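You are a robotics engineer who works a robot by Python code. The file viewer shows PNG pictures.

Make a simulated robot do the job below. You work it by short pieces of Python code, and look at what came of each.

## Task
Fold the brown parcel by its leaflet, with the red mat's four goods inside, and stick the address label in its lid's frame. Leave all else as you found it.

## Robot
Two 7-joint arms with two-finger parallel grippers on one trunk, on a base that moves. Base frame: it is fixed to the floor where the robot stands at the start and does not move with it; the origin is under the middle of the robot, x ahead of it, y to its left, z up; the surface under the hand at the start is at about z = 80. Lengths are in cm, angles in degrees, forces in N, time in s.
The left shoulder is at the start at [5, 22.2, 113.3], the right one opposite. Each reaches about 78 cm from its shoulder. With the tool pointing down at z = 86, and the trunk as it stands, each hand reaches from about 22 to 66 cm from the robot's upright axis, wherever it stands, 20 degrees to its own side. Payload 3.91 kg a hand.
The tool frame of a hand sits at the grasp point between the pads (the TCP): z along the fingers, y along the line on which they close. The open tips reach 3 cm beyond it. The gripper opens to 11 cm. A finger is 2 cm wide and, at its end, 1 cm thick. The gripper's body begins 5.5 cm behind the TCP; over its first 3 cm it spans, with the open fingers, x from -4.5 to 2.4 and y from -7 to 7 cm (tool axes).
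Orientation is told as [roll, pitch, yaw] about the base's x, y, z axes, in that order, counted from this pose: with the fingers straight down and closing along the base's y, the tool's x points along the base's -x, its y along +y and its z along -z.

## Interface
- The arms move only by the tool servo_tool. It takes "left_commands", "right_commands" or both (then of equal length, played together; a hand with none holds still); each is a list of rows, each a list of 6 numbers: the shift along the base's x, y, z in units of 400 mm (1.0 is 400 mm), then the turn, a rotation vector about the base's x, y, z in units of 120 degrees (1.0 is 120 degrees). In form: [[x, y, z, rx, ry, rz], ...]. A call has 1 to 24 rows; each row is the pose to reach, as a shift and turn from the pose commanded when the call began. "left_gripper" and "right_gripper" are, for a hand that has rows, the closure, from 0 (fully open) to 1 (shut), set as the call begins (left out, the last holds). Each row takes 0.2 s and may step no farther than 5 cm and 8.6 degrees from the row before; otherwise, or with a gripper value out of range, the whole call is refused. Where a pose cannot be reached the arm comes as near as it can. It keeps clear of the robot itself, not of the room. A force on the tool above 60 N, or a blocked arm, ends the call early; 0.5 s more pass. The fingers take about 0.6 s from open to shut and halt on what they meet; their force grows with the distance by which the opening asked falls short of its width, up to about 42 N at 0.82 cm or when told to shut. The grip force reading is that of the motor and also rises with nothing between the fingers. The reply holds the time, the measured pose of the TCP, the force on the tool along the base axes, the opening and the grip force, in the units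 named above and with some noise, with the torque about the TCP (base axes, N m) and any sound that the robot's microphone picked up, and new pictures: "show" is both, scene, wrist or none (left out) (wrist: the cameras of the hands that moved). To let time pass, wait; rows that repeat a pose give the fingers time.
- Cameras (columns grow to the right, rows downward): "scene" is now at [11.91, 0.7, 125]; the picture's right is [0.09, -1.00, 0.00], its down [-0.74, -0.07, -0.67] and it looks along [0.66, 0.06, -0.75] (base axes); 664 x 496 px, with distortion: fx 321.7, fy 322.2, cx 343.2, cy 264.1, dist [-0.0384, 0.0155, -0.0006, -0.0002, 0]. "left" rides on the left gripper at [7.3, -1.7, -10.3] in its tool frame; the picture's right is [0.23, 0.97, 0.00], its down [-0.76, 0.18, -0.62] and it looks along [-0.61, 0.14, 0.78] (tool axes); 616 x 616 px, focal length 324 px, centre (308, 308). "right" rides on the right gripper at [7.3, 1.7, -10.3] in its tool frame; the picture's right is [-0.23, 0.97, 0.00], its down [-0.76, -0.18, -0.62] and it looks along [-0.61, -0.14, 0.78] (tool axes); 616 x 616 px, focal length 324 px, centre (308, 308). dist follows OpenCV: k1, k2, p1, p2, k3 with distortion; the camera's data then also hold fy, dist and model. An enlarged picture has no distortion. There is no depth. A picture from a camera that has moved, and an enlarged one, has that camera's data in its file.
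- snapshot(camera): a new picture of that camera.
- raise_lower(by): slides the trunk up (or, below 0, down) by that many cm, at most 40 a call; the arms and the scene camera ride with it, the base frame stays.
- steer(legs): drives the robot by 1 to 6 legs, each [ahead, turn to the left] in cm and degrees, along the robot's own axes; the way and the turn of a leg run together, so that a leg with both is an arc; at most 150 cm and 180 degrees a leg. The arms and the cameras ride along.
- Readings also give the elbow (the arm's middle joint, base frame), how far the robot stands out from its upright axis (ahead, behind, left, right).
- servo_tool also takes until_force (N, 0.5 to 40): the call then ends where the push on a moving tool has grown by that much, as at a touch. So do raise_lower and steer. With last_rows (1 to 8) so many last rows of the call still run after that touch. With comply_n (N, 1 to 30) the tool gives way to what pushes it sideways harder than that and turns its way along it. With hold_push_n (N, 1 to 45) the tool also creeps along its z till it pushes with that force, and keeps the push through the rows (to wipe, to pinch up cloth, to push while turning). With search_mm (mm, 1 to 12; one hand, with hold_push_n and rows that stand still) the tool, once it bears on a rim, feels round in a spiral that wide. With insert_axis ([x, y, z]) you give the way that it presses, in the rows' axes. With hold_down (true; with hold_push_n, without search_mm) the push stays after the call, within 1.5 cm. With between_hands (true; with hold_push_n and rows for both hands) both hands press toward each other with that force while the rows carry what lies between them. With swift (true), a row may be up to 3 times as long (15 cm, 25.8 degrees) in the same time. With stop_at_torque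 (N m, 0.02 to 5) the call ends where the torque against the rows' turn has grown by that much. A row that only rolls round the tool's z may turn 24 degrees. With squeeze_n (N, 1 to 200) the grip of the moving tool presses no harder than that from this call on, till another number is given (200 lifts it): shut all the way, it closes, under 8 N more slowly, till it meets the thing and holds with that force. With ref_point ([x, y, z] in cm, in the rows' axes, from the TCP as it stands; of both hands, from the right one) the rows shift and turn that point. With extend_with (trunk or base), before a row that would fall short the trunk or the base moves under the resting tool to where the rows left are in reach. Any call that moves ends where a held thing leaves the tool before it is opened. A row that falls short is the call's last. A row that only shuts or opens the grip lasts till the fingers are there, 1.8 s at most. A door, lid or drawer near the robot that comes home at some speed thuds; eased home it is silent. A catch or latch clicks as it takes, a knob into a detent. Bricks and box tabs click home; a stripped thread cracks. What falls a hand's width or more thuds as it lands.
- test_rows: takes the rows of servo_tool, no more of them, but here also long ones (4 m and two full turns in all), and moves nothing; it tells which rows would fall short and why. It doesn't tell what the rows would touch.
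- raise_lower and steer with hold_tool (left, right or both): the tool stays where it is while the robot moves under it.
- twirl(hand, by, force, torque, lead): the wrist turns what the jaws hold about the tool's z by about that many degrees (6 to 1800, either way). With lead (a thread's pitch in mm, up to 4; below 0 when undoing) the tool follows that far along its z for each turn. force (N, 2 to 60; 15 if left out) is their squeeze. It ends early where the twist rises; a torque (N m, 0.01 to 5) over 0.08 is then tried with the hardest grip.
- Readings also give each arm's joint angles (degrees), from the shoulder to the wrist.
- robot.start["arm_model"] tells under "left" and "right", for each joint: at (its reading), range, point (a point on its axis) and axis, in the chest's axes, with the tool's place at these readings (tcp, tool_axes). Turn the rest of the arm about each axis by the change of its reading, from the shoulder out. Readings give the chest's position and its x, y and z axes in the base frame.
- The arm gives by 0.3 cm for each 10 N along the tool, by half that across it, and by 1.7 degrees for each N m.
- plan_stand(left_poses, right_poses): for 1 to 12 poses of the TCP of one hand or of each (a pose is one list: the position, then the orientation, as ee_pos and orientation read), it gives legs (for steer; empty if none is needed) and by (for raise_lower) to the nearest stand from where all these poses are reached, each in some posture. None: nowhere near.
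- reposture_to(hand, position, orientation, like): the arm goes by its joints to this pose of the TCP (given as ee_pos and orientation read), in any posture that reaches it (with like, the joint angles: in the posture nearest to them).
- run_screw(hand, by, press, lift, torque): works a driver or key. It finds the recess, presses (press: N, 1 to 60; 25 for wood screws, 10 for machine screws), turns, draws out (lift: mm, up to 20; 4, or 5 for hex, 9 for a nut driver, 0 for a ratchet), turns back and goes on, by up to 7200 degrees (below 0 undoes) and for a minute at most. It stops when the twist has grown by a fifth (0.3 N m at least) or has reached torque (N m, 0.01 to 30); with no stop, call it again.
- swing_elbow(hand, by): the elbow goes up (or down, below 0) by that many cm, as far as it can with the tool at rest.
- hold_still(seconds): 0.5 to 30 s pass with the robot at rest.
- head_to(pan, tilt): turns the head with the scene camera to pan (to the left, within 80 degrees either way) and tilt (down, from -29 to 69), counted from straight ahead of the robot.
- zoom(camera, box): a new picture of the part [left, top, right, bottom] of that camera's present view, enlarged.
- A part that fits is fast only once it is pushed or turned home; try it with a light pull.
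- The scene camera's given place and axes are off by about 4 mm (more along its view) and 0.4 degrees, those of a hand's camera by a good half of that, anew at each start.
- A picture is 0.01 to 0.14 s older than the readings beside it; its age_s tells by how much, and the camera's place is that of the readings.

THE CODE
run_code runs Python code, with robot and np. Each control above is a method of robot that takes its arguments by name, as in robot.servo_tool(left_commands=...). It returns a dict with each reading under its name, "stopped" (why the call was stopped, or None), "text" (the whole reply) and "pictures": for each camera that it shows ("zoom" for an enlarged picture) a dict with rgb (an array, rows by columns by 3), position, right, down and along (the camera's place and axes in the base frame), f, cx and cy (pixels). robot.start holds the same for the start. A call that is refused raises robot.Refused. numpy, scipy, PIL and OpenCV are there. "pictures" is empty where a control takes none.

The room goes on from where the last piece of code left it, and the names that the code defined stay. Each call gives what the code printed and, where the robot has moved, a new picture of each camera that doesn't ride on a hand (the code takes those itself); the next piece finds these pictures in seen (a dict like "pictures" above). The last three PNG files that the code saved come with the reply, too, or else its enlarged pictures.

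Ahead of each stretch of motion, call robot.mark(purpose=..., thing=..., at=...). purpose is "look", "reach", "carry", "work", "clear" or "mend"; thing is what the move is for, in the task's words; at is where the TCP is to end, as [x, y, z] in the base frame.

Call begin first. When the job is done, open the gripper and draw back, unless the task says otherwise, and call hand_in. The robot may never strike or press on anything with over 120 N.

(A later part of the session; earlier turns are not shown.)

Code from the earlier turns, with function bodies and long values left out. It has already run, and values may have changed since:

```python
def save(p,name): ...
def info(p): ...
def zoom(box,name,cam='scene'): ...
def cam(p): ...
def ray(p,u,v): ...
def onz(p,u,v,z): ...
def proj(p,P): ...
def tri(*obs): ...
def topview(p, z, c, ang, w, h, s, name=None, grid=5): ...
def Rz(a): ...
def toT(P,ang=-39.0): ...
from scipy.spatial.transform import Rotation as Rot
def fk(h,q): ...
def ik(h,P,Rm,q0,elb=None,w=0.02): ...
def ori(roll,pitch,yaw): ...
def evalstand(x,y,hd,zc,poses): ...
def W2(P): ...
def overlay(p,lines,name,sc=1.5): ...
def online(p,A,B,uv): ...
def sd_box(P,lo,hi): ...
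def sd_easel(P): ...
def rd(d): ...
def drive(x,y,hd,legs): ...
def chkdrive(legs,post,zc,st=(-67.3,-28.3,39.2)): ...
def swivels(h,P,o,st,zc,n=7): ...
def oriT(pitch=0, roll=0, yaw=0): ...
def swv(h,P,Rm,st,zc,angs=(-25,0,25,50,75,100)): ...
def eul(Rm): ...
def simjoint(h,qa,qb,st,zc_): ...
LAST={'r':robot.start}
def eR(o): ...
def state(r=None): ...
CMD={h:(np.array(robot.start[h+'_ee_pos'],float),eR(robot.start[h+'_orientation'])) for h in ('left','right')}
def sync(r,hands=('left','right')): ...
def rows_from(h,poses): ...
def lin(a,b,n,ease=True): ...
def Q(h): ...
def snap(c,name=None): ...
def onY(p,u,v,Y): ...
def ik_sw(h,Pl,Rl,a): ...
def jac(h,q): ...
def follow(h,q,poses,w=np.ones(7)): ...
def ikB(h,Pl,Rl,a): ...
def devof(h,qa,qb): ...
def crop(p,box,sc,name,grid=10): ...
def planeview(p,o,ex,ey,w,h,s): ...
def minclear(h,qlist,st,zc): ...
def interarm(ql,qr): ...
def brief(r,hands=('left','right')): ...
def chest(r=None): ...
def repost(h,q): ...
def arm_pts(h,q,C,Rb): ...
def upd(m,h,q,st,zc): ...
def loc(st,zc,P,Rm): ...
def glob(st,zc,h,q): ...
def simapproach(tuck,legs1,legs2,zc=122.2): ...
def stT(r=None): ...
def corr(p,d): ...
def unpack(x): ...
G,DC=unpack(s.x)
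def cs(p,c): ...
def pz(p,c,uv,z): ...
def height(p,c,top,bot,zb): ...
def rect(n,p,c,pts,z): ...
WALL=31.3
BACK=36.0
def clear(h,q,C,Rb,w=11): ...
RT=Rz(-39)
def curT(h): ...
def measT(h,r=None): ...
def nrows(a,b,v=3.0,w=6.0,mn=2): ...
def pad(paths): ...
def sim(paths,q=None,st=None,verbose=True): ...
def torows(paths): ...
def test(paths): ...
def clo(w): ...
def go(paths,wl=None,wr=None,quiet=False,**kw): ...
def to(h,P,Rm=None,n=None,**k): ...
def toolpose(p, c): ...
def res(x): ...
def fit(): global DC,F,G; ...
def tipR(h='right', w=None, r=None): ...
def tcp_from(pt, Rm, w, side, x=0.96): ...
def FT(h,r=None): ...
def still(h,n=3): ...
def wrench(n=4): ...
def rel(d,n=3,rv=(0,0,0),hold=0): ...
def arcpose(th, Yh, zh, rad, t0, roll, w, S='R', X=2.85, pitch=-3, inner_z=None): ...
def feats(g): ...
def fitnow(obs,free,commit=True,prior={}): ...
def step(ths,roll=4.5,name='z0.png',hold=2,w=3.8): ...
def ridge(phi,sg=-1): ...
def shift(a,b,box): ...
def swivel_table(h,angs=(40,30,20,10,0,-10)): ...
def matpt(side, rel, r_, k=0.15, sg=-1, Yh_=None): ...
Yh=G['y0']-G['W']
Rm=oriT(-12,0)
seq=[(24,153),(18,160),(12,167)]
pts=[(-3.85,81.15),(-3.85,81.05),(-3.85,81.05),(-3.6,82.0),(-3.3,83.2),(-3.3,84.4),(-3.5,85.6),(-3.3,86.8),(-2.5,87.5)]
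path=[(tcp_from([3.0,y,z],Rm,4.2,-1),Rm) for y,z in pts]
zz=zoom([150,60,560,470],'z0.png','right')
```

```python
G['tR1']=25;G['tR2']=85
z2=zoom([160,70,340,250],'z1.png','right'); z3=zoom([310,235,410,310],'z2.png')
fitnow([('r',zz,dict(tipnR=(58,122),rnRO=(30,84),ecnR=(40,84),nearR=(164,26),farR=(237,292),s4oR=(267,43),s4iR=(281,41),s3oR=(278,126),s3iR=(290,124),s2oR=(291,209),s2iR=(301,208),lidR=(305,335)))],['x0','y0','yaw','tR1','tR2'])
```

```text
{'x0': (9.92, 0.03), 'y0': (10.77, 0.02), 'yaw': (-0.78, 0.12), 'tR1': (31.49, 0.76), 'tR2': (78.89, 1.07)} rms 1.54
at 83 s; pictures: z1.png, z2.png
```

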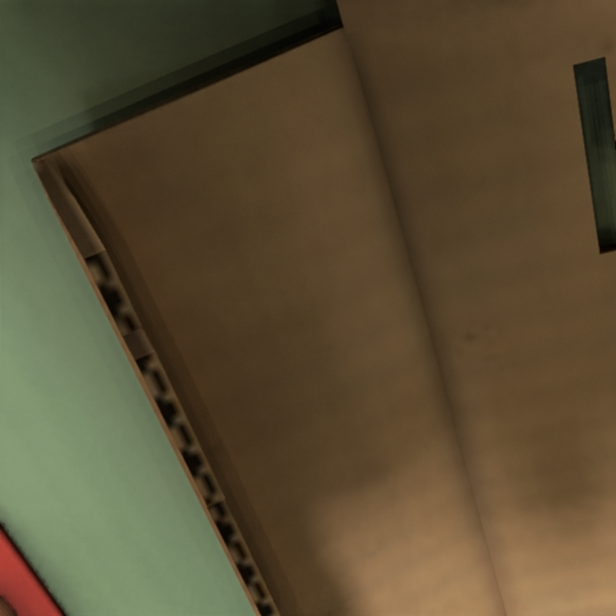

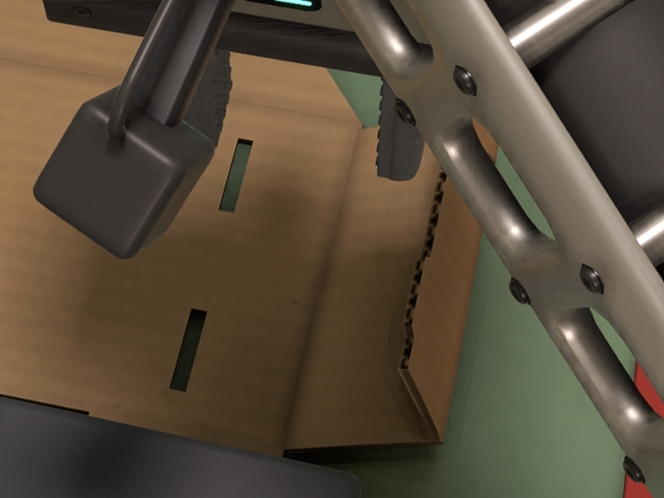

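```python
def left2_paths(Yh_,pitch2=-12,X=2.85):
    global Yh
    old=Yh; Yh=Yh_; out={}
    Rm=oriT(-2,-4.5); e=Yh_+7.95
    out['hover']=[(tcp_from([X,e+0.3,81.2],Rm,3.8,1),Rm)]
    out['down']=[(tcp_from([X,e+0.25,80.05],Rm,3.8,1),Rm)]
    out['lift']=[arcpose(th,Yh_,80.18,rd_,0.13,4.5,3.8,S='L',X=X,pitch=-2)[0] for th,rd_ in zip(np.linspace(0,76,20),np.interp(np.linspace(0,76,20),[0,35,76],[7.38,7.40,7.68]))]
    Rm=oriT(pitch2,-2); out['slide']=lin(out['lift'][-1],(tcp_from([X,Yh_+2.25,85.8],Rm,3.8,1),Rm),3)
    Rc=oriT(pitch2,0); Pc=tcp_from([X,Yh_+2.05+0.2,85.75],Rc,0.3,1); out['pinch']=lin(out['slide'][-1],(Pc,Rc),3)
    phi0=65; off=Pc-ridge(phi0,1); out['flat']=[]
    for t in np.linspace(0,1,13)[1:]:
        Rx=Rot.from_euler('x',22*t,degrees=True).as_matrix(); out['flat'].append((ridge(phi0+(8-phi0)*t,1)+Rx@off,Rx@Rc))
    Rm=oriT(-12,0); out['rel']=lin(out['flat'][-1],(tcp_from([3,Yh_+4.9,84.4],Rm,4.2,1),Rm),6)
    out['over']=[(tcp_from([3.0,*matpt(s_,t_,2.35,sg=1)],Rm,4.2,1),Rm) for s_,t_ in [(32,56),(39,76),(37,100),(31,124),(23,148),(12,167)]]
    Yh=old; return out
Rr=oriT(-10,0)
pr=lin(curT('right'),(np.array([3.4,5,88.]),Rr),3)+lin((np.array([3.4,5,88.]),Rr),(np.array([3.4,5,83.8]),Rr),3)
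pl_=lin(curT('left'),(np.array([3.7,17.5,85.5]),oriT(-7,0)),2)+lin((np.array([3.7,17.5,85.5]),oriT(-7,0)),(np.array([3.8,22.5,85.5]),oriT(-4,-2)),4)
q,m,ia=sim({'left':pl_,'right':pr}); test({'left':pl_,'right':pr})
q,m,ia=sim({'right':lin(pr[-1],(np.array([3.4,-1,83.4]),Rr),4)},q=q)
o=left2_paths(16.8)
for k,v in o.items(): print(k,end=' '); q,m,ia=sim({'left':v},q=q)
```

```text
sim {'lwall': 1.3, 'lhandle': -1.6, 'reasel': 4.1, 'rblock': 3.5} inter 0.0 err 0.0 {'left': ([30.0, 8.0, -13.0, 80.0, 16.0, -103.0, -0.0], [-26.0, 22.0, 98.0]), 'right': ([29.0, -13.0, -36.0, 72.0, -1.0, -97.0, 50.0], [-18.0, -17.0, 98.0])}
every row is in reach
sim {'reasel': 4.2, 'rblock': 3.1} inter 4.0 err 0.0 {'right': ([23.0, -5.0, -33.0, 85.0, 1.0, -100.0, 46.0], [-19.0, -22.0, 96.0])}
hover sim {'lwall': 0.1, 'lhandle': -1.8} inter 9.2 err 0.0 {'left': ([31.0, 8.0, -12.0, 75.0, 18.0, -103.0, -2.0], [-25.0, 23.0, 98.0])}
down sim {'lwall': 0.1, 'lhandle': -1.8} inter 9.1 err 0.0 {'left': ([31.0, 8.0, -12.0, 74.0, 18.0, -101.0, -3.0], [-25.0, 22.0, 98.0])}
lift sim {'lwall': 1.0, 'lhandle': -1.4} inter 3.7 err 0.0 {'left': ([33.0, 2.0, -15.0, 85.0, 16.0, -114.0, 6.0], [-24.0, 20.0, 98.0])}
slide sim {'lwall': 4.6, 'lhandle': 0.5} inter 3.2 err 0.0 {'left': ([25.0, 5.0, -16.0, 94.0, 13.0, -105.0, 6.0], [-27.0, 20.0, 96.0])}
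pinch sim {'lwall': 3.8, 'lhandle': -0.4} inter 3.7 err 0.0 {'left': ([25.0, 6.0, -16.0, 94.0, 13.0, -105.0, 5.0], [-27.0, 21.0, 96.0])}
flat sim {'lwall': 3.3, 'lhandle': -0.7} inter 3.0 err 0.0 {'left': ([25.0, 8.0, -30.0, 88.0, -6.0, -100.0, 10.0], [-28.0, 21.0, 96.0])}
rel sim {'lwall': 3.4, 'lhandle': -0.7} inter 3.7 err 0.0 {'left': ([25.0, 7.0, -16.0, 92.0, 13.0, -102.0, 4.0], [-28.0, 21.0, 96.0])}
over sim {'lwall': 3.7, 'lhandle': -0.4} inter 2.9 err 0.0 {'left': ([23.0, 5.0, -19.0, 89.0, 11.0, -97.0, 6.0], [-28.0, 20.0, 96.0])}
at 83 s; pictures: scene
```

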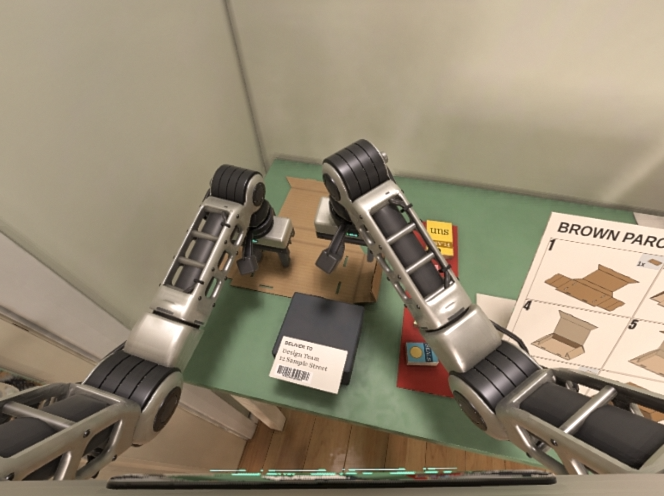

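```python
swivel_table('left',(15,10,5,0,-5,-10))
st,zc=stT(); q0={'left':ikB('left',*loc(st,zc,*curT('left')),0),'right':Q('right')}
Rr=oriT(-10,0)
pr=lin(curT('right'),(np.array([3.4,4.5,88.]),Rr),4)+lin((np.array([3.4,4.5,88.]),Rr),(np.array([3.4,4.5,83.8]),Rr),3)
pl_=lin(curT('left'),(np.array([3.7,18.5,85.0]),oriT(-7,0)),2)+lin((np.array([3.7,18.5,85.0]),oriT(-7,0)),(np.array([3.8,22.3,85.5]),oriT(-4,-2)),3)
q,m,ia=sim({'left':pl_,'right':pr},q=q0)
q,m,ia=sim({'right':lin(pr[-1],(np.array([3.4,-1.5,83.4]),Rr),4)},q=q)
for k,v in o.items(): print(k,end=' '); q,m,ia=sim({'left':v},q=q)
zoom([0,330,200,480],'z0.png')
```

```text
15 [ 26.   5. -21.  83.  13. -97.   8.] [-27.   20.2  96.3] {'wall': 4.4, 'handle': 0.3, 'block': 5.7}
10 [ 25.   2. -17.  83.   9. -98.   5.] [-27.1  18.6  96. ] {'handle': 1.8, 'block': 5.7}
5 [ 24.  -1. -14.  83.   4. -98.   1.] [-27.2  17.1  95.9] {'handle': 3.2, 'block': 5.7}
0 [ 23.  -4. -10.  83.   0. -99.  -2.] [-27.1  15.5  95.8] {'handle': 4.7, 'block': 5.7}
-5 [ 23.  -8.  -6.  83.  -4. -98.  -5.] [-27.   14.   95.9] {'block': 5.7}
-10 [ 23. -11.  -2.  83.  -8. -98.  -9.] [-26.9  12.4  96. ] {'block': 5.4}
sim {'lwall': 1.5, 'lhandle': 1.7, 'reasel': 3.9, 'rblock': 3.5} inter 1.5 err 0.0 {'left': ([29.0, 1.0, -4.0, 80.0, 5.0, -105.0, -8.0], [-25.0, 19.0, 97.0]), 'right': ([28.0, -13.0, -35.0, 74.0, -1.0, -97.0, 50.0], [-18.0, -18.0, 98.0])}
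sim {'reasel': 4.2, 'rblock': 3.1} inter 4.2 err 0.0 {'right': ([23.0, -4.0, -33.0, 86.0, 2.0, -100.0, 46.0], [-19.0, -22.0, 96.0])}
hover sim {'lwall': 0.1, 'lhandle': 1.1} inter 9.7 err 0.0 {'left': ([30.0, 2.0, -2.0, 75.0, 8.0, -104.0, -9.0], [-25.0, 19.0, 98.0])}
down sim {'lwall': 0.1, 'lhandle': 1.2} inter 9.6 err 0.0 {'left': ([30.0, 1.0, -3.0, 74.0, 8.0, -102.0, -10.0], [-25.0, 19.0, 97.0])}
lift sim {'lwall': 1.0, 'lhandle': 1.6} inter 4.1 err 0.0 {'left': ([33.0, 1.0, -13.0, 85.0, 14.0, -115.0, 4.0], [-24.0, 19.0, 98.0])}
slide sim {'lhandle': 1.2} inter 3.7 err 0.0 {'left': ([25.0, 3.0, -14.0, 94.0, 11.0, -105.0, 4.0], [-27.0, 19.0, 96.0])}
pinch sim {'lwall': 4.5, 'lhandle': 0.4} inter 4.2 err 0.0 {'left': ([25.0, 5.0, -14.0, 94.0, 11.0, -105.0, 3.0], [-27.0, 20.0, 96.0])}
flat sim {'lwall': 4.0, 'lhandle': -0.0} inter 3.5 err 0.0 {'left': ([24.0, 6.0, -28.0, 88.0, -8.0, -99.0, 8.0], [-28.0, 20.0, 96.0])}
rel sim {'lwall': 4.1, 'lhandle': 0.1} inter 4.1 err 0.0 {'left': ([24.0, 6.0, -14.0, 92.0, 11.0, -102.0, 3.0], [-28.0, 20.0, 96.0])}
over sim {'lwall': 4.5, 'lhandle': 0.3} inter 3.4 err 0.0 {'left': ([22.0, 3.0, -17.0, 89.0, 9.0, -97.0, 5.0], [-28.0, 19.0, 95.0])}
at 83 s; pictures: z0.png
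```

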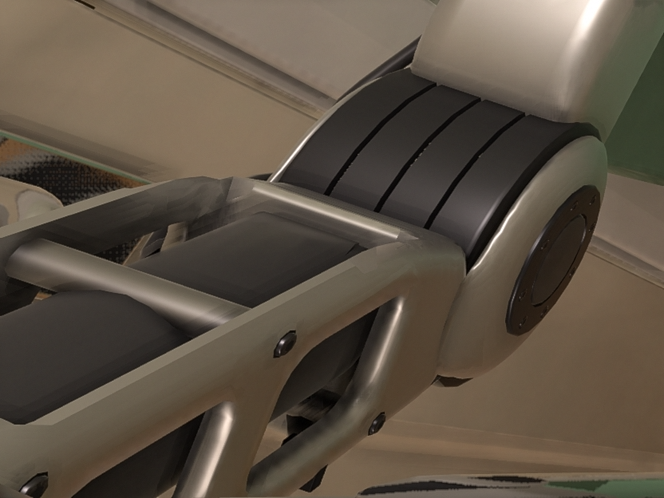

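```python
robot.mark(purpose='reach',thing='brown parcel: hand over the hold',at=list(W2([3.4,4.5,83.5])))
r=robot.swing_elbow(hand='left',by=-2); sync(r,('left',)); brief(r,('left',)); print(r['text'].split('\n')[-8:])
Pl,Rl=measT('left')
pl_=[(Pl+[0,0,0.9],Rl)]+lin((Pl+[0,0,0.9],Rl),(np.array([3.8,21.3,85.8]),oriT(-3,-2)),4)
pr=lin(curT('right'),(np.array([3.4,4.3,88.]),Rr),4)+lin((np.array([3.4,4.3,88.]),Rr),(np.array([3.4,4.5,84.0]),Rr),3)
q,m,ia=sim({'left':pl_,'right':pr}); ok=test({'left':pl_,'right':pr})
```

```text
left T [ 3.88 16.6  83.34] o [0.2, -8.3, -38.7] F [-1.7  1.5 20.2] w 4.96 g 0.1 q [25.0, 3.0, -19.0, 83.0, 10.0, -98.0, 6.0] elb [-27.  19.  96.]
stopped None t 83.7 []
['right_joint angles: [27.1, -6.8, -33.1, 93.3, 0.7, -111.3, 46.2]', 'right_elbow: [43.83, -24.76, 96.57]', 'trunk travel left (down, up): [-46.5, 1.8]', 'robot x, y, heading: [33.93, -0.65, -26.2]', 'stands out: [52.6, 29.3, 29.3, 29.3]', 'chest position: [33.43, -0.36, 122.28]', 'chest axes: [[0.8977, -0.4406, 0.0019], [0.4406, 0.8977, 0.0003], [-0.0018, 0.0006, 1.0]]', 'head pan, tilt: [0.0, 55.1]']
sim {'lwall': 2.5, 'lhandle': -1.0, 'reasel': 3.9, 'rblock': 3.7} inter 0.6 err 0.0 {'left': ([31.0, 7.0, -14.0, 80.0, 15.0, -105.0, 1.0], [-25.0, 22.0, 98.0]), 'right': ([28.0, -13.0, -35.0, 74.0, -1.0, -98.0, 50.0], [-18.0, -18.0, 98.0])}
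every row is in reach
at 84 s; pictures: scene
```

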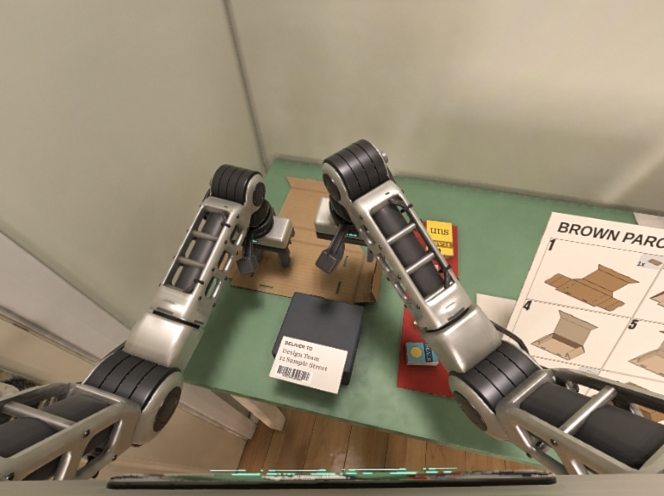

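```python
def seg_d(P,A,B):
    A=np.array(A,float);B=np.array(B,float); t=np.clip((P-A)@(B-A)/((B-A)@(B-A)),0,1); return np.linalg.norm(P-A-t[:,None]*(B-A),axis=1)
WID={'left':7.0,'right':7.0}
def arm_pts(h,q,C,Rb):
    p,R,pts=fk(h,q); pts=pts@Rb.T+C; p=Rb@p+C; R=Rb@R
    S=[];r=[]
    for a,b,rad,n in ((pts[1],pts[3],5.3,21),(pts[3],pts[5],4.5,13),(pts[5],p-R[:,2]*11,4.4,4)):
        for t in np.linspace(0,1,n): S.append(a+(b-a)*t); r.append(rad)
    S.append(pts[3]); r.append(5.8); S.append(pts[5]); r.append(5.2)
    for x in (-4.5,2.4):
        for y in np.linspace(-1,1,5)*WID[h]:
            for z in (-5.5,-10): S.append(p+R@[x,y,z]); r.append(0.1)
    S.append(p+R@[7.3,-1.7 if h=='left' else 1.7,-11]); r.append(2.6)
    return np.array(S),np.array(r)
def clear(h,q,C,Rb):
    S,r=arm_pts(h,q,C,Rb)
    hd=np.minimum(seg_d(S,[-30.1,27,101.7],[-42,27,101.3]),seg_d(S,[-30.1,27,101.7],[-30.1,32,101.7]))-1.0
    return dict(wall=(WALL-S[:,1]-r).min(),handle=(hd-r).min(),easel=(sd_easel(S)-r).min(),block=(sd_box(S,[-19.5,-3.7,79],[-5,8.6,87.3])-r).min(),table=(sd_box(S,[-21.7,-120,70],[36,27.5,80.2])-r).min(),back=(BACK-S[:,0]-r).min())
WID.update(left=6.3,right=6.3)
st,zc=stT(); o=left2_paths(16.5); allL=pl_+sum(o.values(),[])
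for legs in ([[0,0]],[[3,0]],[[4,-5]],[[0,-7]],[[3,-10]],[[5,-8]]):
    q={h:Q(h) for h in CMD}; hold={h:glob(st,zc,h,q[h])[:2] for h in q}
    for s_ in drive(*st,legs)[1::3]+drive(*st,legs)[-1:]:
        for h in q: q[h]=follow(h,q[h],[loc(s_,zc,*hold[h])])[-1]
    q2,m,ia=sim({'right':pr+lin(pr[-1],(np.array([3.4,-1.5,83.4]),Rr),3),'left':pl_},q=q,st=s_,verbose=False)
    q3,m2,ia2=sim({'left':sum(o.values(),[])[::2]},q=q2,st=s_,verbose=False)
    print(legs,np.round(s_,1),'right q2',q['right'][1].round(0),q2['right'][1].round(0),'easel',round(m['reasel'],1),'handle',round(m['lhandle'],1),round(m2['lhandle'],1),'wall',round(m2['lwall'],1))
```

```text
[[0, 0]] [-40.8  -7.8  12.9] right q2 -7.0 -4.0 easel 4.8 handle 0.6 -0.1 wall 1.1
[[3, 0]] [-37.9  -7.1  12.9] right q2 -6.0 -3.0 easel 3.3 handle 0.3 -2.4 wall 0.4
[[4, -5]] [-36.8  -7.    7.9] right q2 -9.0 -6.0 easel 3.8 handle 0.4 -3.9 wall -2.9
[[0, -7]] [-40.8  -7.8   5.9] right q2 -12.0 -10.0 easel 6.0 handle 0.4 -2.1 wall 0.7
[[3, -10]] [-37.8  -7.3   2.9] right q2 -13.0 -10.0 easel 5.3 handle 0.4 -3.7 wall -3.1
[[5, -8]] [-35.8  -7.    4.9] right q2 -11.0 -8.0 easel 3.9 handle 0.4 -3.4 wall -3.9
at 84 s; pictures: none, as the robot has not moved
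```

```python
def left2_paths(Yh_,w1=8.5,p1=-4,pitch2=-12,X=2.85,ro=2.5):
    global Yh
    old=Yh; Yh=Yh_; out={}
    Rm=oriT(p1,-ro); e=Yh_+7.95
    out['hover']=[(tcp_from([X,e+0.3,81.2],Rm,w1,1),Rm)]
    out['down']=[(tcp_from([X,e+0.25,80.05],Rm,w1,1),Rm)]
    th=np.linspace(0,74,20)
    out['lift']=[arcpose(t,Yh_,80.18,rd_,0.13,ro,w1,S='L',X=X,pitch=p1-3*max(0,t-35)/39)[0] for t,rd_ in zip(th,np.interp(th,[0,35,76],[7.38,7.40,7.68]))]
    Rm=oriT(pitch2,-1); out['slide']=lin(out['lift'][-1],(tcp_from([X,Yh_+2.4,85.7],Rm,w1,1),Rm),3)
    Rc=oriT(pitch2,0); Pc=tcp_from([X,Yh_+2.05+0.2,85.65],Rc,0.3,1); out['pinch']=lin(out['slide'][-1],(Pc,Rc),3)
    phi0=65; off=Pc-ridge(phi0,1); out['flat']=[]
    for t in np.linspace(0,1,13)[1:]:
        Rx=Rot.from_euler('x',22*t,degrees=True).as_matrix(); out['flat'].append((ridge(phi0+(8-phi0)*t,1)+Rx@off,Rx@Rc))
    Rm=oriT(-12,0); out['rel']=lin(out['flat'][-1],(tcp_from([3,Yh_+4.9,84.6],Rm,4.2,1),Rm),6)
    out['over']=[(tcp_from([3.0,*matpt(s_,t_,2.35,sg=1)],Rm,4.2,1),Rm) for s_,t_ in [(32,56),(39,76),(37,100),(31,124),(23,148),(12,167)]]
    Yh=old; return out
Pl,Rl=measT('left')
pl_=[(Pl+[0,0,0.9],Rl)]+lin((Pl+[0,0,0.9],Rl),(np.array([3.8,19.8,85.8]),oriT(-4,-2)),4)
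pr=lin(curT('right'),(np.array([3.4,3.7,88.]),Rr),4)+lin((np.array([3.4,3.7,88.]),Rr),(np.array([3.4,3.9,84.0]),Rr),3)
q,m,ia=sim({'left':pl_,'right':pr})
q,m,ia=sim({'right':lin(pr[-1],(np.array([3.4,-2.5,83.4]),Rr),4)},q=q)
for k,v in left2_paths(16.4).items(): print(k,end=' '); q,m,ia=sim({'left':v},q=q)
```

```text
sim {'lwall': 4.6, 'lhandle': 1.1, 'reasel': 4.7, 'rblock': 3.7} inter 0.6 err 0.0 {'left': ([30.0, 5.0, -15.0, 81.0, 14.0, -105.0, 2.0], [-25.0, 21.0, 97.0]), 'right': ([28.0, -12.0, -35.0, 75.0, -1.0, -98.0, 49.0], [-18.0, -18.0, 97.0])}
sim {'reasel': 4.6, 'rblock': 3.1} inter 2.6 err 0.0 {'right': ([22.0, -3.0, -32.0, 87.0, 2.0, -100.0, 45.0], [-19.0, -23.0, 95.0])}
hover sim {'lwall': 4.0, 'lhandle': 0.8} inter 7.9 err 0.0 {'left': ([29.0, 6.0, -14.0, 80.0, 15.0, -102.0, 1.0], [-26.0, 21.0, 97.0])}
down sim {'lwall': 4.0, 'lhandle': 0.8} inter 7.8 err 0.0 {'left': ([28.0, 6.0, -14.0, 78.0, 15.0, -100.0, 1.0], [-26.0, 21.0, 97.0])}
lift sim {'lwall': 4.8, 'lhandle': 1.2} inter 2.8 err 0.0 {'left': ([30.0, 1.0, -18.0, 91.0, 12.0, -112.0, 8.0], [-25.0, 18.0, 97.0])}
slide sim {'lhandle': 2.8} inter 2.1 err 0.0 {'left': ([25.0, 2.0, -19.0, 94.0, 10.0, -105.0, 9.0], [-27.0, 19.0, 96.0])}
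pinch sim {'lwall': 4.9, 'lhandle': 1.1} inter 3.3 err 0.0 {'left': ([25.0, 6.0, -16.0, 94.0, 12.0, -104.0, 5.0], [-27.0, 21.0, 96.0])}
flat sim {'lwall': 4.4, 'lhandle': 0.7} inter 4.7 err 0.0 {'left': ([25.0, 7.0, -30.0, 88.0, -6.0, -100.0, 10.0], [-28.0, 21.0, 96.0])}
rel sim {'lwall': 4.5, 'lhandle': 0.8} inter 5.5 err 0.0 {'left': ([25.0, 7.0, -16.0, 92.0, 13.0, -102.0, 5.0], [-28.0, 21.0, 96.0])}
over sim {'lwall': 4.8, 'lhandle': 1.1} inter 4.0 err 0.0 {'left': ([23.0, 4.0, -19.0, 89.0, 10.0, -97.0, 7.0], [-28.0, 20.0, 96.0])}
at 84 s; pictures: none, as the robot has not moved
```

```python
sync(LAST['r'],('left',))
# the left is still pressed in by about 0.6 cm of command: rows are given from the measured pose plus that
pl2=[(p+[0,0,0.55],R) for p,R in pl_]
a=torows({'left':pl2,'right':pr})
if robot.test_rows(**a)['text'].startswith('every'):
    r=robot.servo_tool(**a,left_gripper=clo(8.5)); CMD['right']=(W2(pr[-1][0]),RT@pr[-1][1]); sync(r,('left',)); brief(r)
    robot.mark(purpose='work',thing='brown parcel: slide it away from the wall',at=list(W2([3.4,-2.5,83.4])))
    r=go({'right':still('right',4)},hold_push_n=10,hold_down=True); print(tipR(),FT('right'))
    zz=zoom([150,60,560,470],'z0.png','right'); snap('left','l.png')
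```

```text
left T [ 3.66 19.83 85.42] o [-2.2, -3.8, -39.3] F [ 0.5  0.  -0.5] w 8.48 g 0.1 q [29.0, 6.0, -15.0, 82.0, 15.0, -104.0, 2.0] elb [-26.  21.  97.]
right T [ 3.46  3.96 83.97] o [0.1, -10.0, -38.9] F [ 0.6 -0.1 -0.3] w 4.2 g 0.1 q [28.0, -12.0, -35.0, 76.0, -1.0, -98.0, 49.0] elb [-18. -18.  97.]
stopped None t 85.6 []
right T [ 3.66  3.93 83.32] o [0.0, -10.0, -38.9] F [-3.6 -3.3 10.7] w 4.2 g 0.3 q [28.0, -12.0, -35.0, 74.0, -1.0, -97.0, 49.0] elb [-18. -18.  97.]
stopped None t 86.5 []
{'left': [[3.23, 6.08, 80.23], [5.12, 6.08, 80.56]], 'right': [[3.24, 1.78, 80.23], [5.13, 1.78, 80.56]]} (array([-1.28, -1.44,  4.94]), array([-0.095,  0.181,  0.01 ]))
at 87 s; pictures: scene, z0.png, l.png
```

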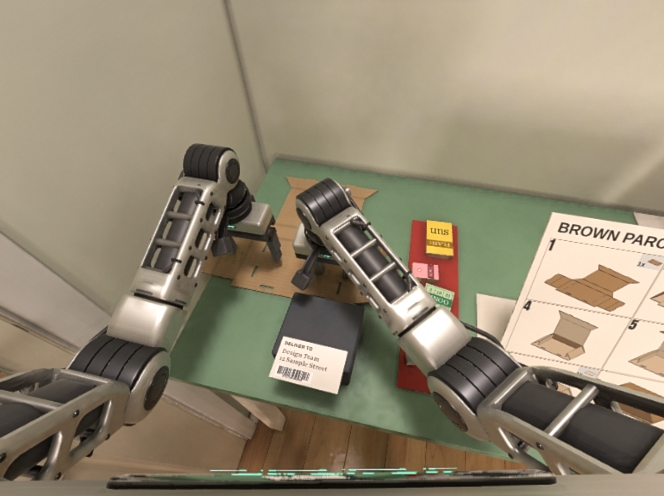

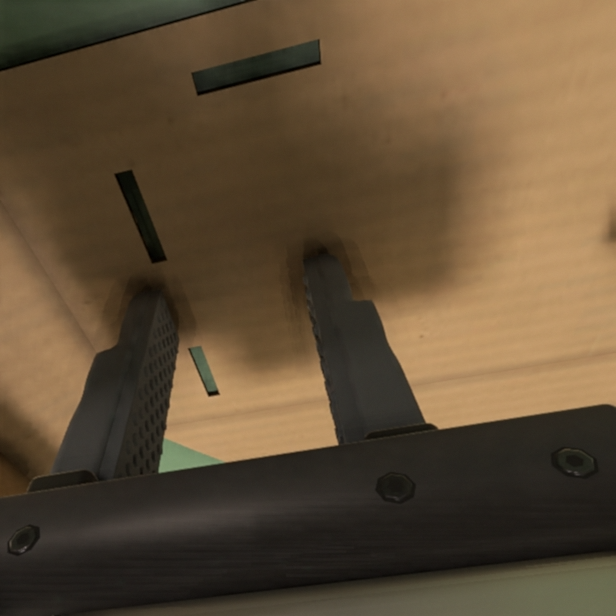

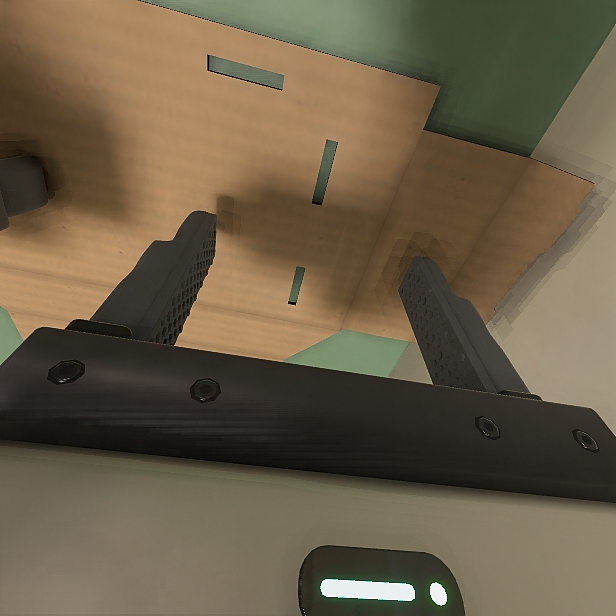

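```python
rows=[list(RT@np.array([0,-6.45*(0.5*t+0.5*t*t*(3-2*t)),0])/40)+[0,0,0] for t in np.linspace(0,1,9)[1:]]
r=robot.servo_tool(right_commands=rows+[rows[-1]],hold_push_n=10,hold_down=True); sync(r,('right',)); brief(r,('right',))
r=robot.servo_tool(right_commands=rel([0,0.45,0],2,hold=3),hold_push_n=20,hold_down=True); sync(r,('right',)); brief(r,('right',))
zz=zoom([60,40,500,480],'z0.png','left'); snap('right','r.png')
```

```text
right T [ 3.9  -2.27 83.46] o [0.3, -10.4, -38.8] F [-0.5  4.7 10.2] w 4.16 g 0.0 q [22.0, -4.0, -32.0, 87.0, 2.0, -100.0, 44.0] elb [-19. -23.  95.]
stopped None t 88.6 []
right T [ 3.91 -2.25 83.44] o [-0.1, -10.2, -38.8] F [-4.6 -5.6 18.5] w 4.16 g 0.0 q [22.0, -4.0, -32.0, 86.0, 1.0, -100.0, 44.0] elb [-19. -23.  96.]
stopped None t 89.8 []
at 90 s; pictures: scene, z0.png, r.png
```

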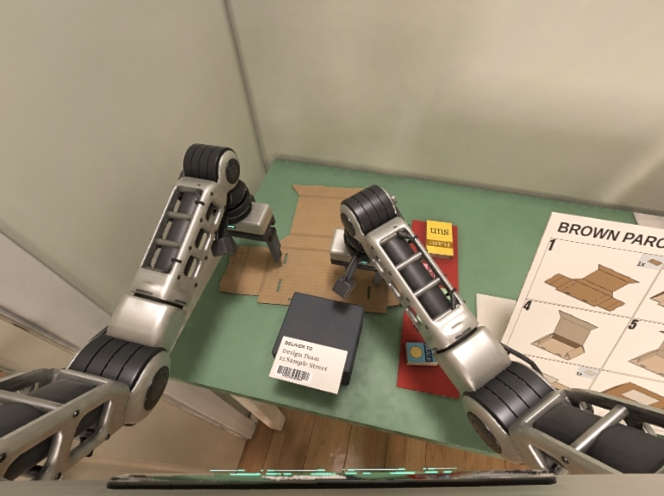

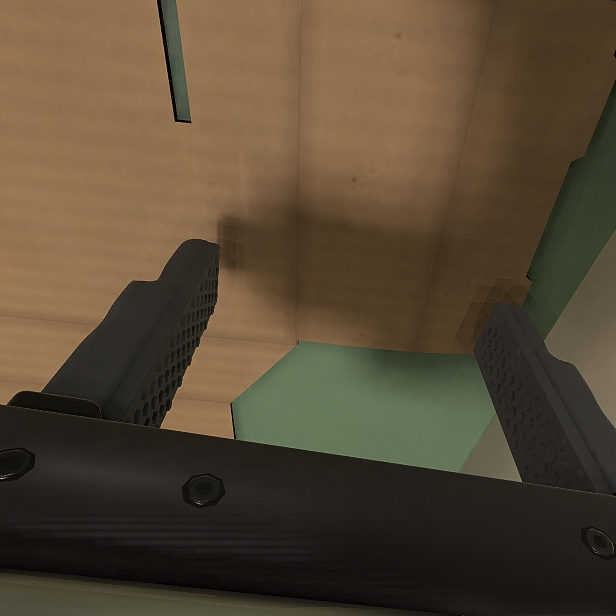

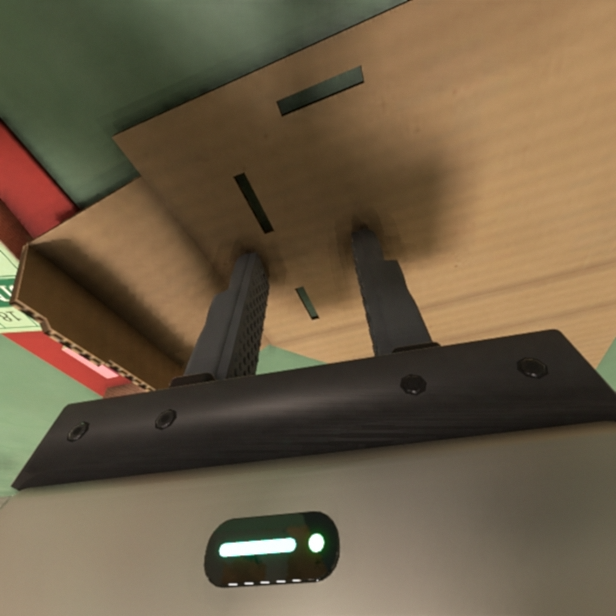

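```python
def wire(g=None):
    F=feats(g or G); Ls=[]
    for S in 'RL':
        for ch in (['far','near','front'],['far','ecf','tipf','tr1','tt1','tt2','tr2','tr3','tt3','tt4','tr4','tipn','ecn','near'],['ecf','ecn'],['s1i','s1o','s2o','s2i','s1i'],['s3i','s3o','s4o','s4i','s3i'],['fs11','fs12','fs22','fs21','fs11'],['far','lid','flc','flap']):
            Ls.append([F[k+S] for k in ch])
    for k in ('far','front','lid','flc','flap'): Ls.append([F[k+'R'],F[k+'L']])
    return [W2(np.array(L)) for L in Ls]
def ov(p,c,name,g=None,sc=1.3): overlay(cs(p,c),wire(g),name,sc)
L7=snap('left'); R7=snap('right'); G['y0']-=6.2
fitnow([('l',zz,dict(s3iL=(175,121),s3oL=(191,123),farL=(298,341),lidL=(232,402),ecfL=(414,353),tr3L=(584,158),tr2L=(529,277))),('r',R7,dict(frontR=(114,136),nearR=(141,176),s4oR=(234,176),s4iR=(244,173),s3oR=(265,233),s3iR=(273,231),fs22R=(277,101),fs21R=(362,66),fs11R=(364,83),fs12R=(281,116)))],['x0','y0','yaw'])
ov(L7,'l','o1.png'); ov(R7,'r','o2.png'); F=feats(G); print(F['tr2L'].round(2),F['tr3L'].round(2),F['farL'].round(2),F['nearL'].round(2))
print([pz(zz,'l',uv,80.36).round(2) for uv in ((584,158),(529,277))])
```

```text
{'x0': (8.81, 0.01), 'y0': (6.06, 0.01), 'yaw': (7.31, 0.03)} rms 3.76
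[ 2.43 25.34 80.36] [-1.28 24.86 80.36] [ 7.28 17.98 80.36] [-4.13 16.52 80.36]
[array([-1.38, 25.24, 80.36]), array([ 2.56, 25.53, 80.36])]
at 90 s; pictures: o1.png, o2.png
```

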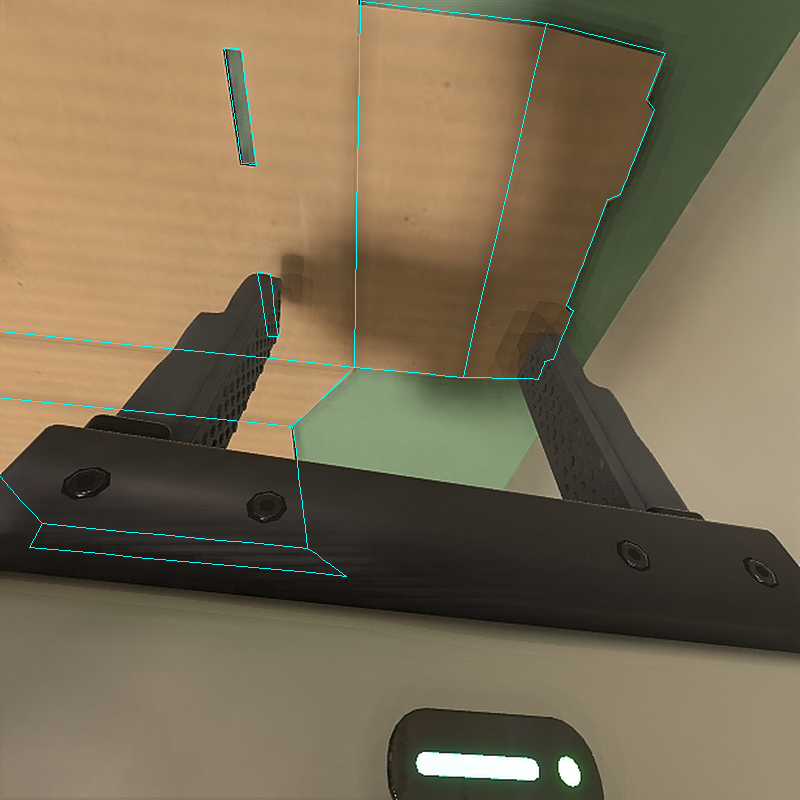

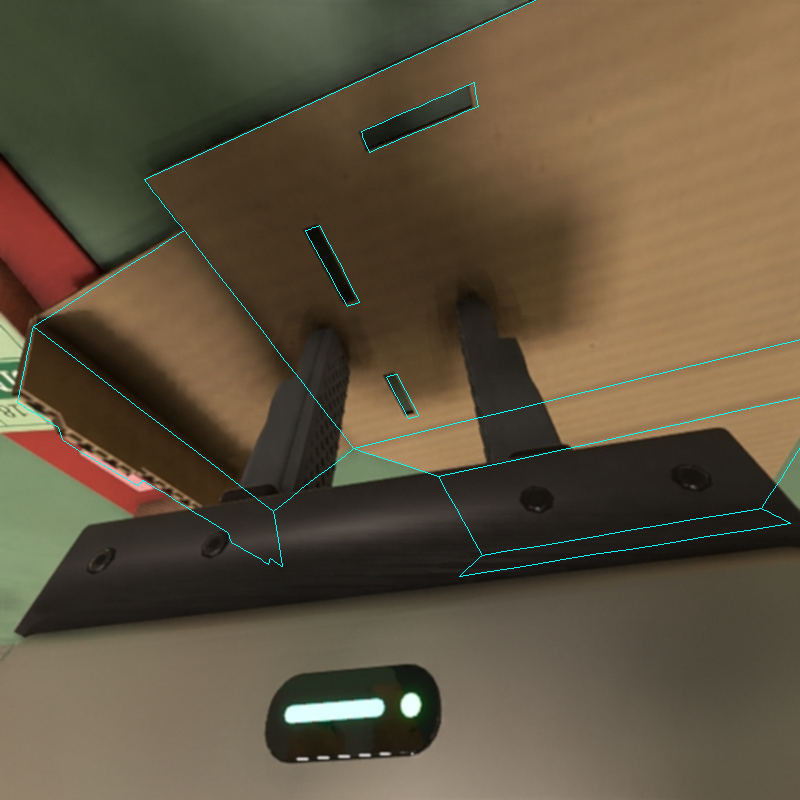

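```python
robot.mark(purpose='mend',thing='brown parcel: turn it square again',at=list(W2([7.3,19.6,83.4])))
Pl,Rl=curT('left'); Rm=oriT(-4,0)
r=go({'left':to('left',[3.6,19.8,83.9],Rm,n=2)},quiet=True)
r=go({'left':still('left',4)},hold_push_n=12,hold_down=True,quiet=True); print(FT('left'),FT('right'),tipR('left'))
Pl,Rl=measT('left'); piv=np.array([4.3,-2.25,Pl[2]])
rows=[]
for t in np.linspace(0,1,7)[1:]:
    d=Rz(-10*t)@(Pl-piv)+piv-Pl; rows.append(list(RT@d/40)+[0,0,-10*t/120])
print(d)
r=robot.servo_tool(left_commands=rows+[rows[-1]],hold_push_n=12); sync(r,('left',)); brief(r)
L7=snap('left','l.png'); R7=snap('right','r.png')
```

```text
(array([-2.34,  0.18,  7.63]), array([0.113, 0.194, 0.16 ])) (array([-2.41, -5.94, 18.14]), array([-0.106,  0.21 ,  0.03 ])) {'left': [[2.96, 24.05, 80.38], [4.88, 24.04, 80.52]], 'right': [[2.95, 15.47, 80.38], [4.86, 15.46, 80.52]]}
[ 3.83035871 -0.22842728  0.        ]
left T [ 7.43 19.43 83.31] o [-0.1, -3.5, -48.9] F [-5.   0.7  9.9] w 8.48 g 0.1 q [36.0, 4.0, -19.0, 65.0, 15.0, -96.0, -7.0] elb [-22.  20. 100.]
right T [ 3.93 -2.12 83.36] o [0.2, -10.7, -39.3] F [-0.1 -0.7 19. ] w 4.21 g 0.3 q [22.0, -4.0, -32.0, 86.0, 1.0, -99.0, 45.0] elb [-19. -22.  96.]
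stopped None t 94.0 []
at 94 s; pictures: scene, l.png, r.png
```

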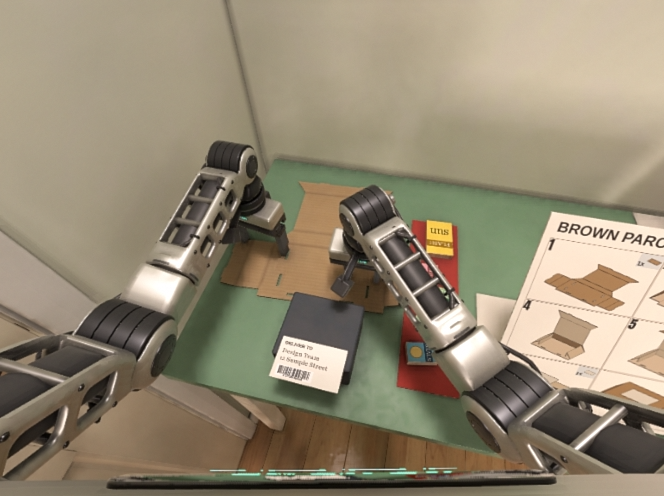

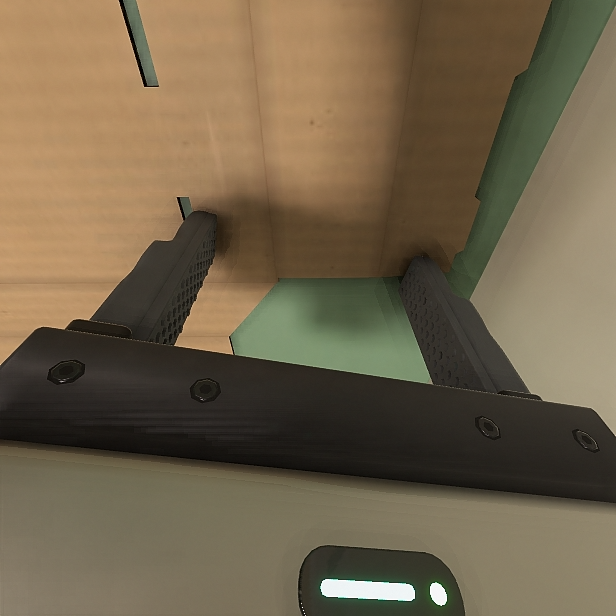

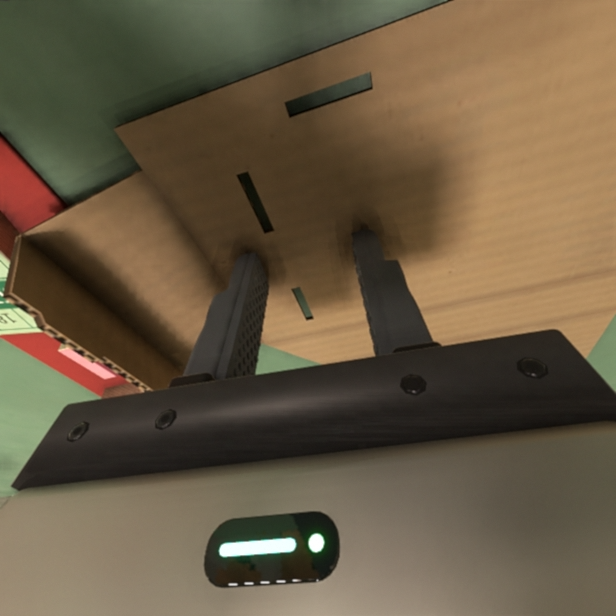

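```python
fitnow([('l',L7,dict(s3iL=(144,87),s3oL=(159,87),farL=(279,279),lidL=(230,336),ecfL=(382,277),s2iL=(176,197),s2oL=(188,197),tr3L=(516,78),tr2L=(475,197))),('r',R7,dict(frontR=(115,128),nearR=(142,169),s4oR=(236,175),s4iR=(247,172),s3oR=(264,233),s3iR=(274,231),fs22R=(285,102),fs21R=(371,72),fs11R=(372,89),fs12R=(289,118)))],['x0','y0','yaw'])
ov(L7,'l','o1.png'); F=feats(G); print({k:F[k].round(2) for k in ('tr2L','tr3L','tt1L','tt2L','farL','nearL','farR','nearR')})
```

```text
{'x0': (9.5, 0.0), 'y0': (5.9, 0.01), 'yaw': (3.24, 0.02)} rms 2.77
{'tr2L': array([ 4.5 , 25.58, 80.36]), 'tr3L': array([ 0.76, 25.37, 80.36]), 'tt1L': array([ 6.9 , 26.02, 80.36]), 'tt2L': array([ 4.66, 25.9 , 80.36]), 'farL': array([ 8.82, 17.9 , 80.36]), 'nearL': array([-2.67, 17.25, 80.36]), 'farR': array([10.18, -6.1 , 80.36]), 'nearR': array([-1.31, -6.75, 80.36])}
at 94 s; pictures: o1.png
```

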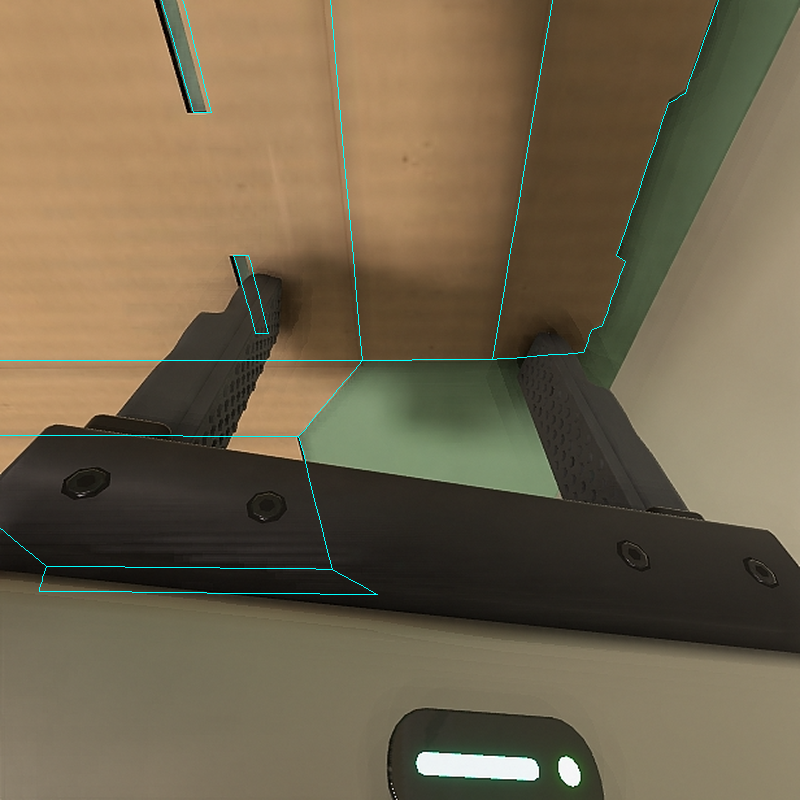

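```python
def B2T(pose,g=None):
    g=g or G; R=Rz(g['yaw']); return (R@np.asarray(pose[0],float)+[g['x0'],g['y0'],0],R@pose[1])
def T2B(P,g=None):
    g=g or G; return Rz(g['yaw']).T@(np.asarray(P,float)-[g['x0'],g['y0'],0])
def tipB(h):
    return {k:[T2B(p).round(2).tolist() for p in v] for k,v in tipR(h).items()}
for dy in (0,-1.1):
  for X in (-6.7,-6.0):
    g=dict(G); g['y0']+=dy; o=left2_paths(G['W'],X=X,w1=9.5,ro=2.2)
    o['rel']=[(p+[X-3,0,0]*np.array([(i+1)/6]*3),R) for i,(p,R) in enumerate(o['rel'])]; o['over']=[(p+[X-3,0,0],R) for p,R in o['over']]
    q=None; out=[]
    for k,v in o.items():
        v=[B2T(p,g) for p in v]
        if k=='hover': v=lin(curT('left'),v[0],4)
        q,m,ia=sim({'left':v},q=q,verbose=False); out.append('%s h%.1f w%.1f i%.1f'%(k,m['lhandle'],m['lwall'],ia))
    print(dy,X,' | '.join(out))
```

```text
0 -6.7 hover h0.5 w3.2 i7.1 | down h0.5 w3.2 i8.2 | lift h0.9 w4.0 i3.0 | slide h2.7 w6.7 i2.4 | pinch h0.7 w4.4 i3.7 | flat h0.3 w3.9 i5.4 | rel h0.4 w4.0 i6.2 | over h0.7 w4.3 i4.7
0 -6.0 hover h0.6 w3.1 i7.1 | down h0.6 w3.2 i8.2 | lift h1.0 w4.0 i3.1 | slide h2.7 w6.8 i2.5 | pinch h0.7 w4.5 i3.8 | flat h0.4 w4.0 i5.4 | rel h0.4 w4.1 i6.1 | over h0.7 w4.4 i4.8
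-1.1 -6.7 hover h0.9 w4.3 i6.8 | down h1.0 w4.3 i7.1 | lift h1.4 w5.1 i2.1 | slide h3.2 w7.3 i1.4 | pinch h1.2 w5.0 i2.6 | flat h0.8 w4.5 i4.3 | rel h0.9 w4.6 i5.1 | over h1.2 w4.9 i3.7
-1.1 -6.0 hover h1.0 w4.2 i6.9 | down h1.1 w4.3 i7.1 | lift h1.5 w5.1 i2.2 | slide h3.2 w7.3 i1.5 | pinch h1.2 w5.0 i2.7 | flat h0.8 w4.6 i4.3 | rel h0.9 w4.6 i5.0 | over h1.2 w4.9 i3.7
at 94 s; pictures: none, as the robot has not moved
```

```python
XL=-6.65; w1=9.5; RmL=oriT(-3,-2.2); eL=G['W']+7.92
robot.mark(purpose='reach',thing='brown parcel, left flap',at=list(W2(B2T((tcp_from([XL,eL+0.25,80.05],RmL,w1,1),RmL))[0])))
Pl,Rl=measT('left')
hov=B2T((tcp_from([XL,eL+0.3,80.9],RmL,w1,1),RmL))
path=[(Pl+[0,0,1.0],Rl)]+lin((Pl+[0,0,1.0],Rl),(hov[0]+[0,0,0.35],hov[1]),4)
r=robot.servo_tool(**torows({'left':path+[path[-1]]}),left_gripper=clo(w1)); sync(r,('left',)); print(tipB('left'))
zz=zoom([330,120,530,320],'z0.png','left'); L7=snap('left'); ov(L7,'l','o1.png')
```

```text
{'left': [[-6.58, 20.38, 80.81], [-4.66, 20.38, 80.93]], 'right': [[-6.6, 10.82, 81.23], [-4.68, 10.82, 81.35]]}
at 95 s; pictures: scene, z0.png, o1.png
```

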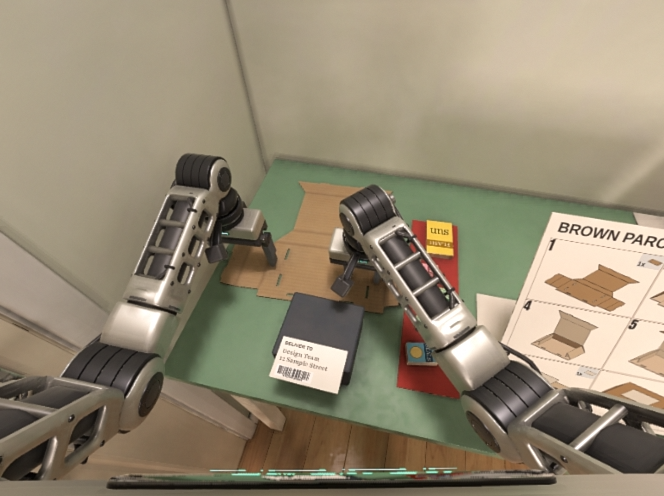

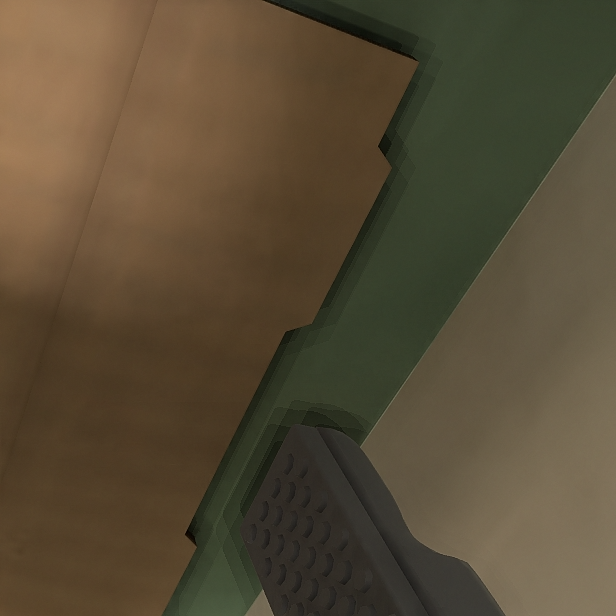

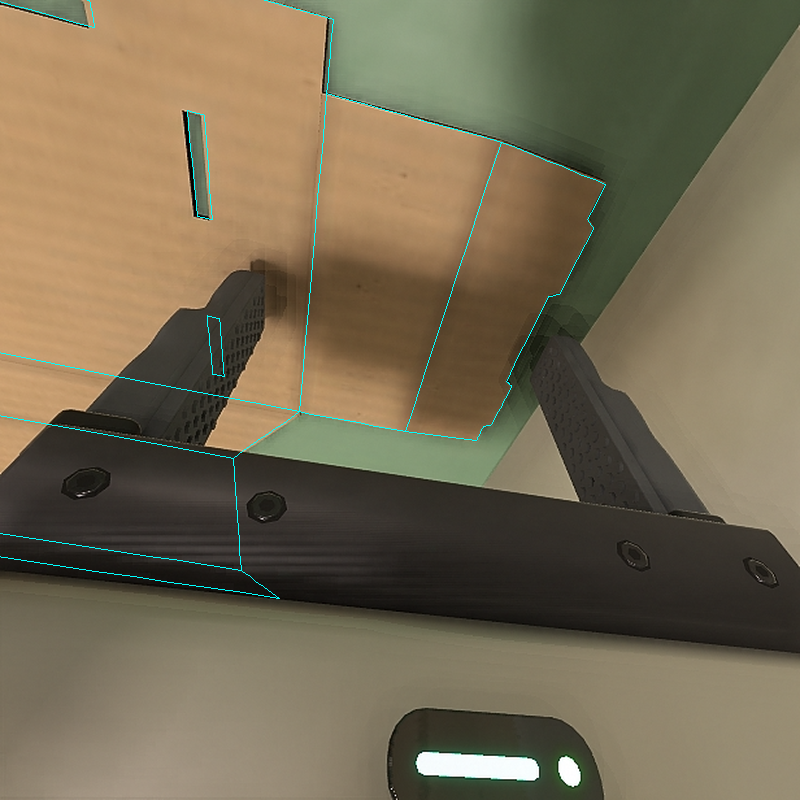

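```python
dn=B2T((tcp_from([XL,eL+0.25,79.85],RmL,w1,1),RmL))
r=go({'left':lin(curT('left'),dn,4)},until_force=3,quiet=True); print(tipB('left'),FT('left'),r['stopped'])
Pl,Rl=measT('left')
ey=Rz(G['yaw'])[:,1]
Lr=[list(RT@(-ey*d)/40)+[0,0,0] for d in (0.3,0.55,0.8,1.1,1.4,1.7,1.9,1.9,1.9)]
Rr_=[list(RT@(-ey*d)/40)+[0,0,0] for d in (0,0,0,0.3,0.6,0.9,1.1,1.1,1.1)]
robot.mark(purpose='work',thing='brown parcel: shift it clear of the wall',at=list(W2(Pl-1.9*ey)))
r=robot.servo_tool(left_commands=Lr,right_commands=Rr_); sync(r); brief(r); print(tipB('left'),FT('left'),FT('right'))
zz=zoom([150,20,550,420],'z0.png','left')
```

```text
{'left': [[-6.53, 20.12, 80.09], [-4.61, 20.13, 80.18]], 'right': [[-6.46, 10.55, 80.39], [-4.55, 10.57, 80.48]]} (array([-1.13,  0.12,  0.2 ]), array([0.009, 0.02 , 0.03 ])) stopped in row 4 (left hand): the force on the tool changed by as much as was asked; the commanded pose now lies on the row's line, as far along as the tool got
left T [ 2.95 19.58 83.26] o [-1.2, -2.8, -35.2] F [-0.9  8.   0.6] w 9.58 g 3.3 q [27.0, 5.0, -15.0, 80.0, 12.0, -102.0, 6.0] elb [-26.  21.  97.]
right T [ 4.12 -2.99 83.34] o [0.2, -10.5, -38.9] F [-1. -0. 20.] w 4.16 g 0.0 q [22.0, -3.0, -31.0, 88.0, 2.0, -100.0, 44.0] elb [-19. -23.  95.]
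stopped None t 98.9 []
{'left': [[-6.61, 18.8, 80.15], [-4.7, 18.81, 80.24]], 'right': [[-6.53, 9.12, 80.35], [-4.61, 9.14, 80.44]]} (array([0.02, 7.8 , 1.09]), array([ 0.219, -0.016,  0.01 ])) (array([-0.91,  1.09, 19.23]), array([-0.152,  0.108, -0.02 ]))
at 99 s; pictures: scene, z0.png
```

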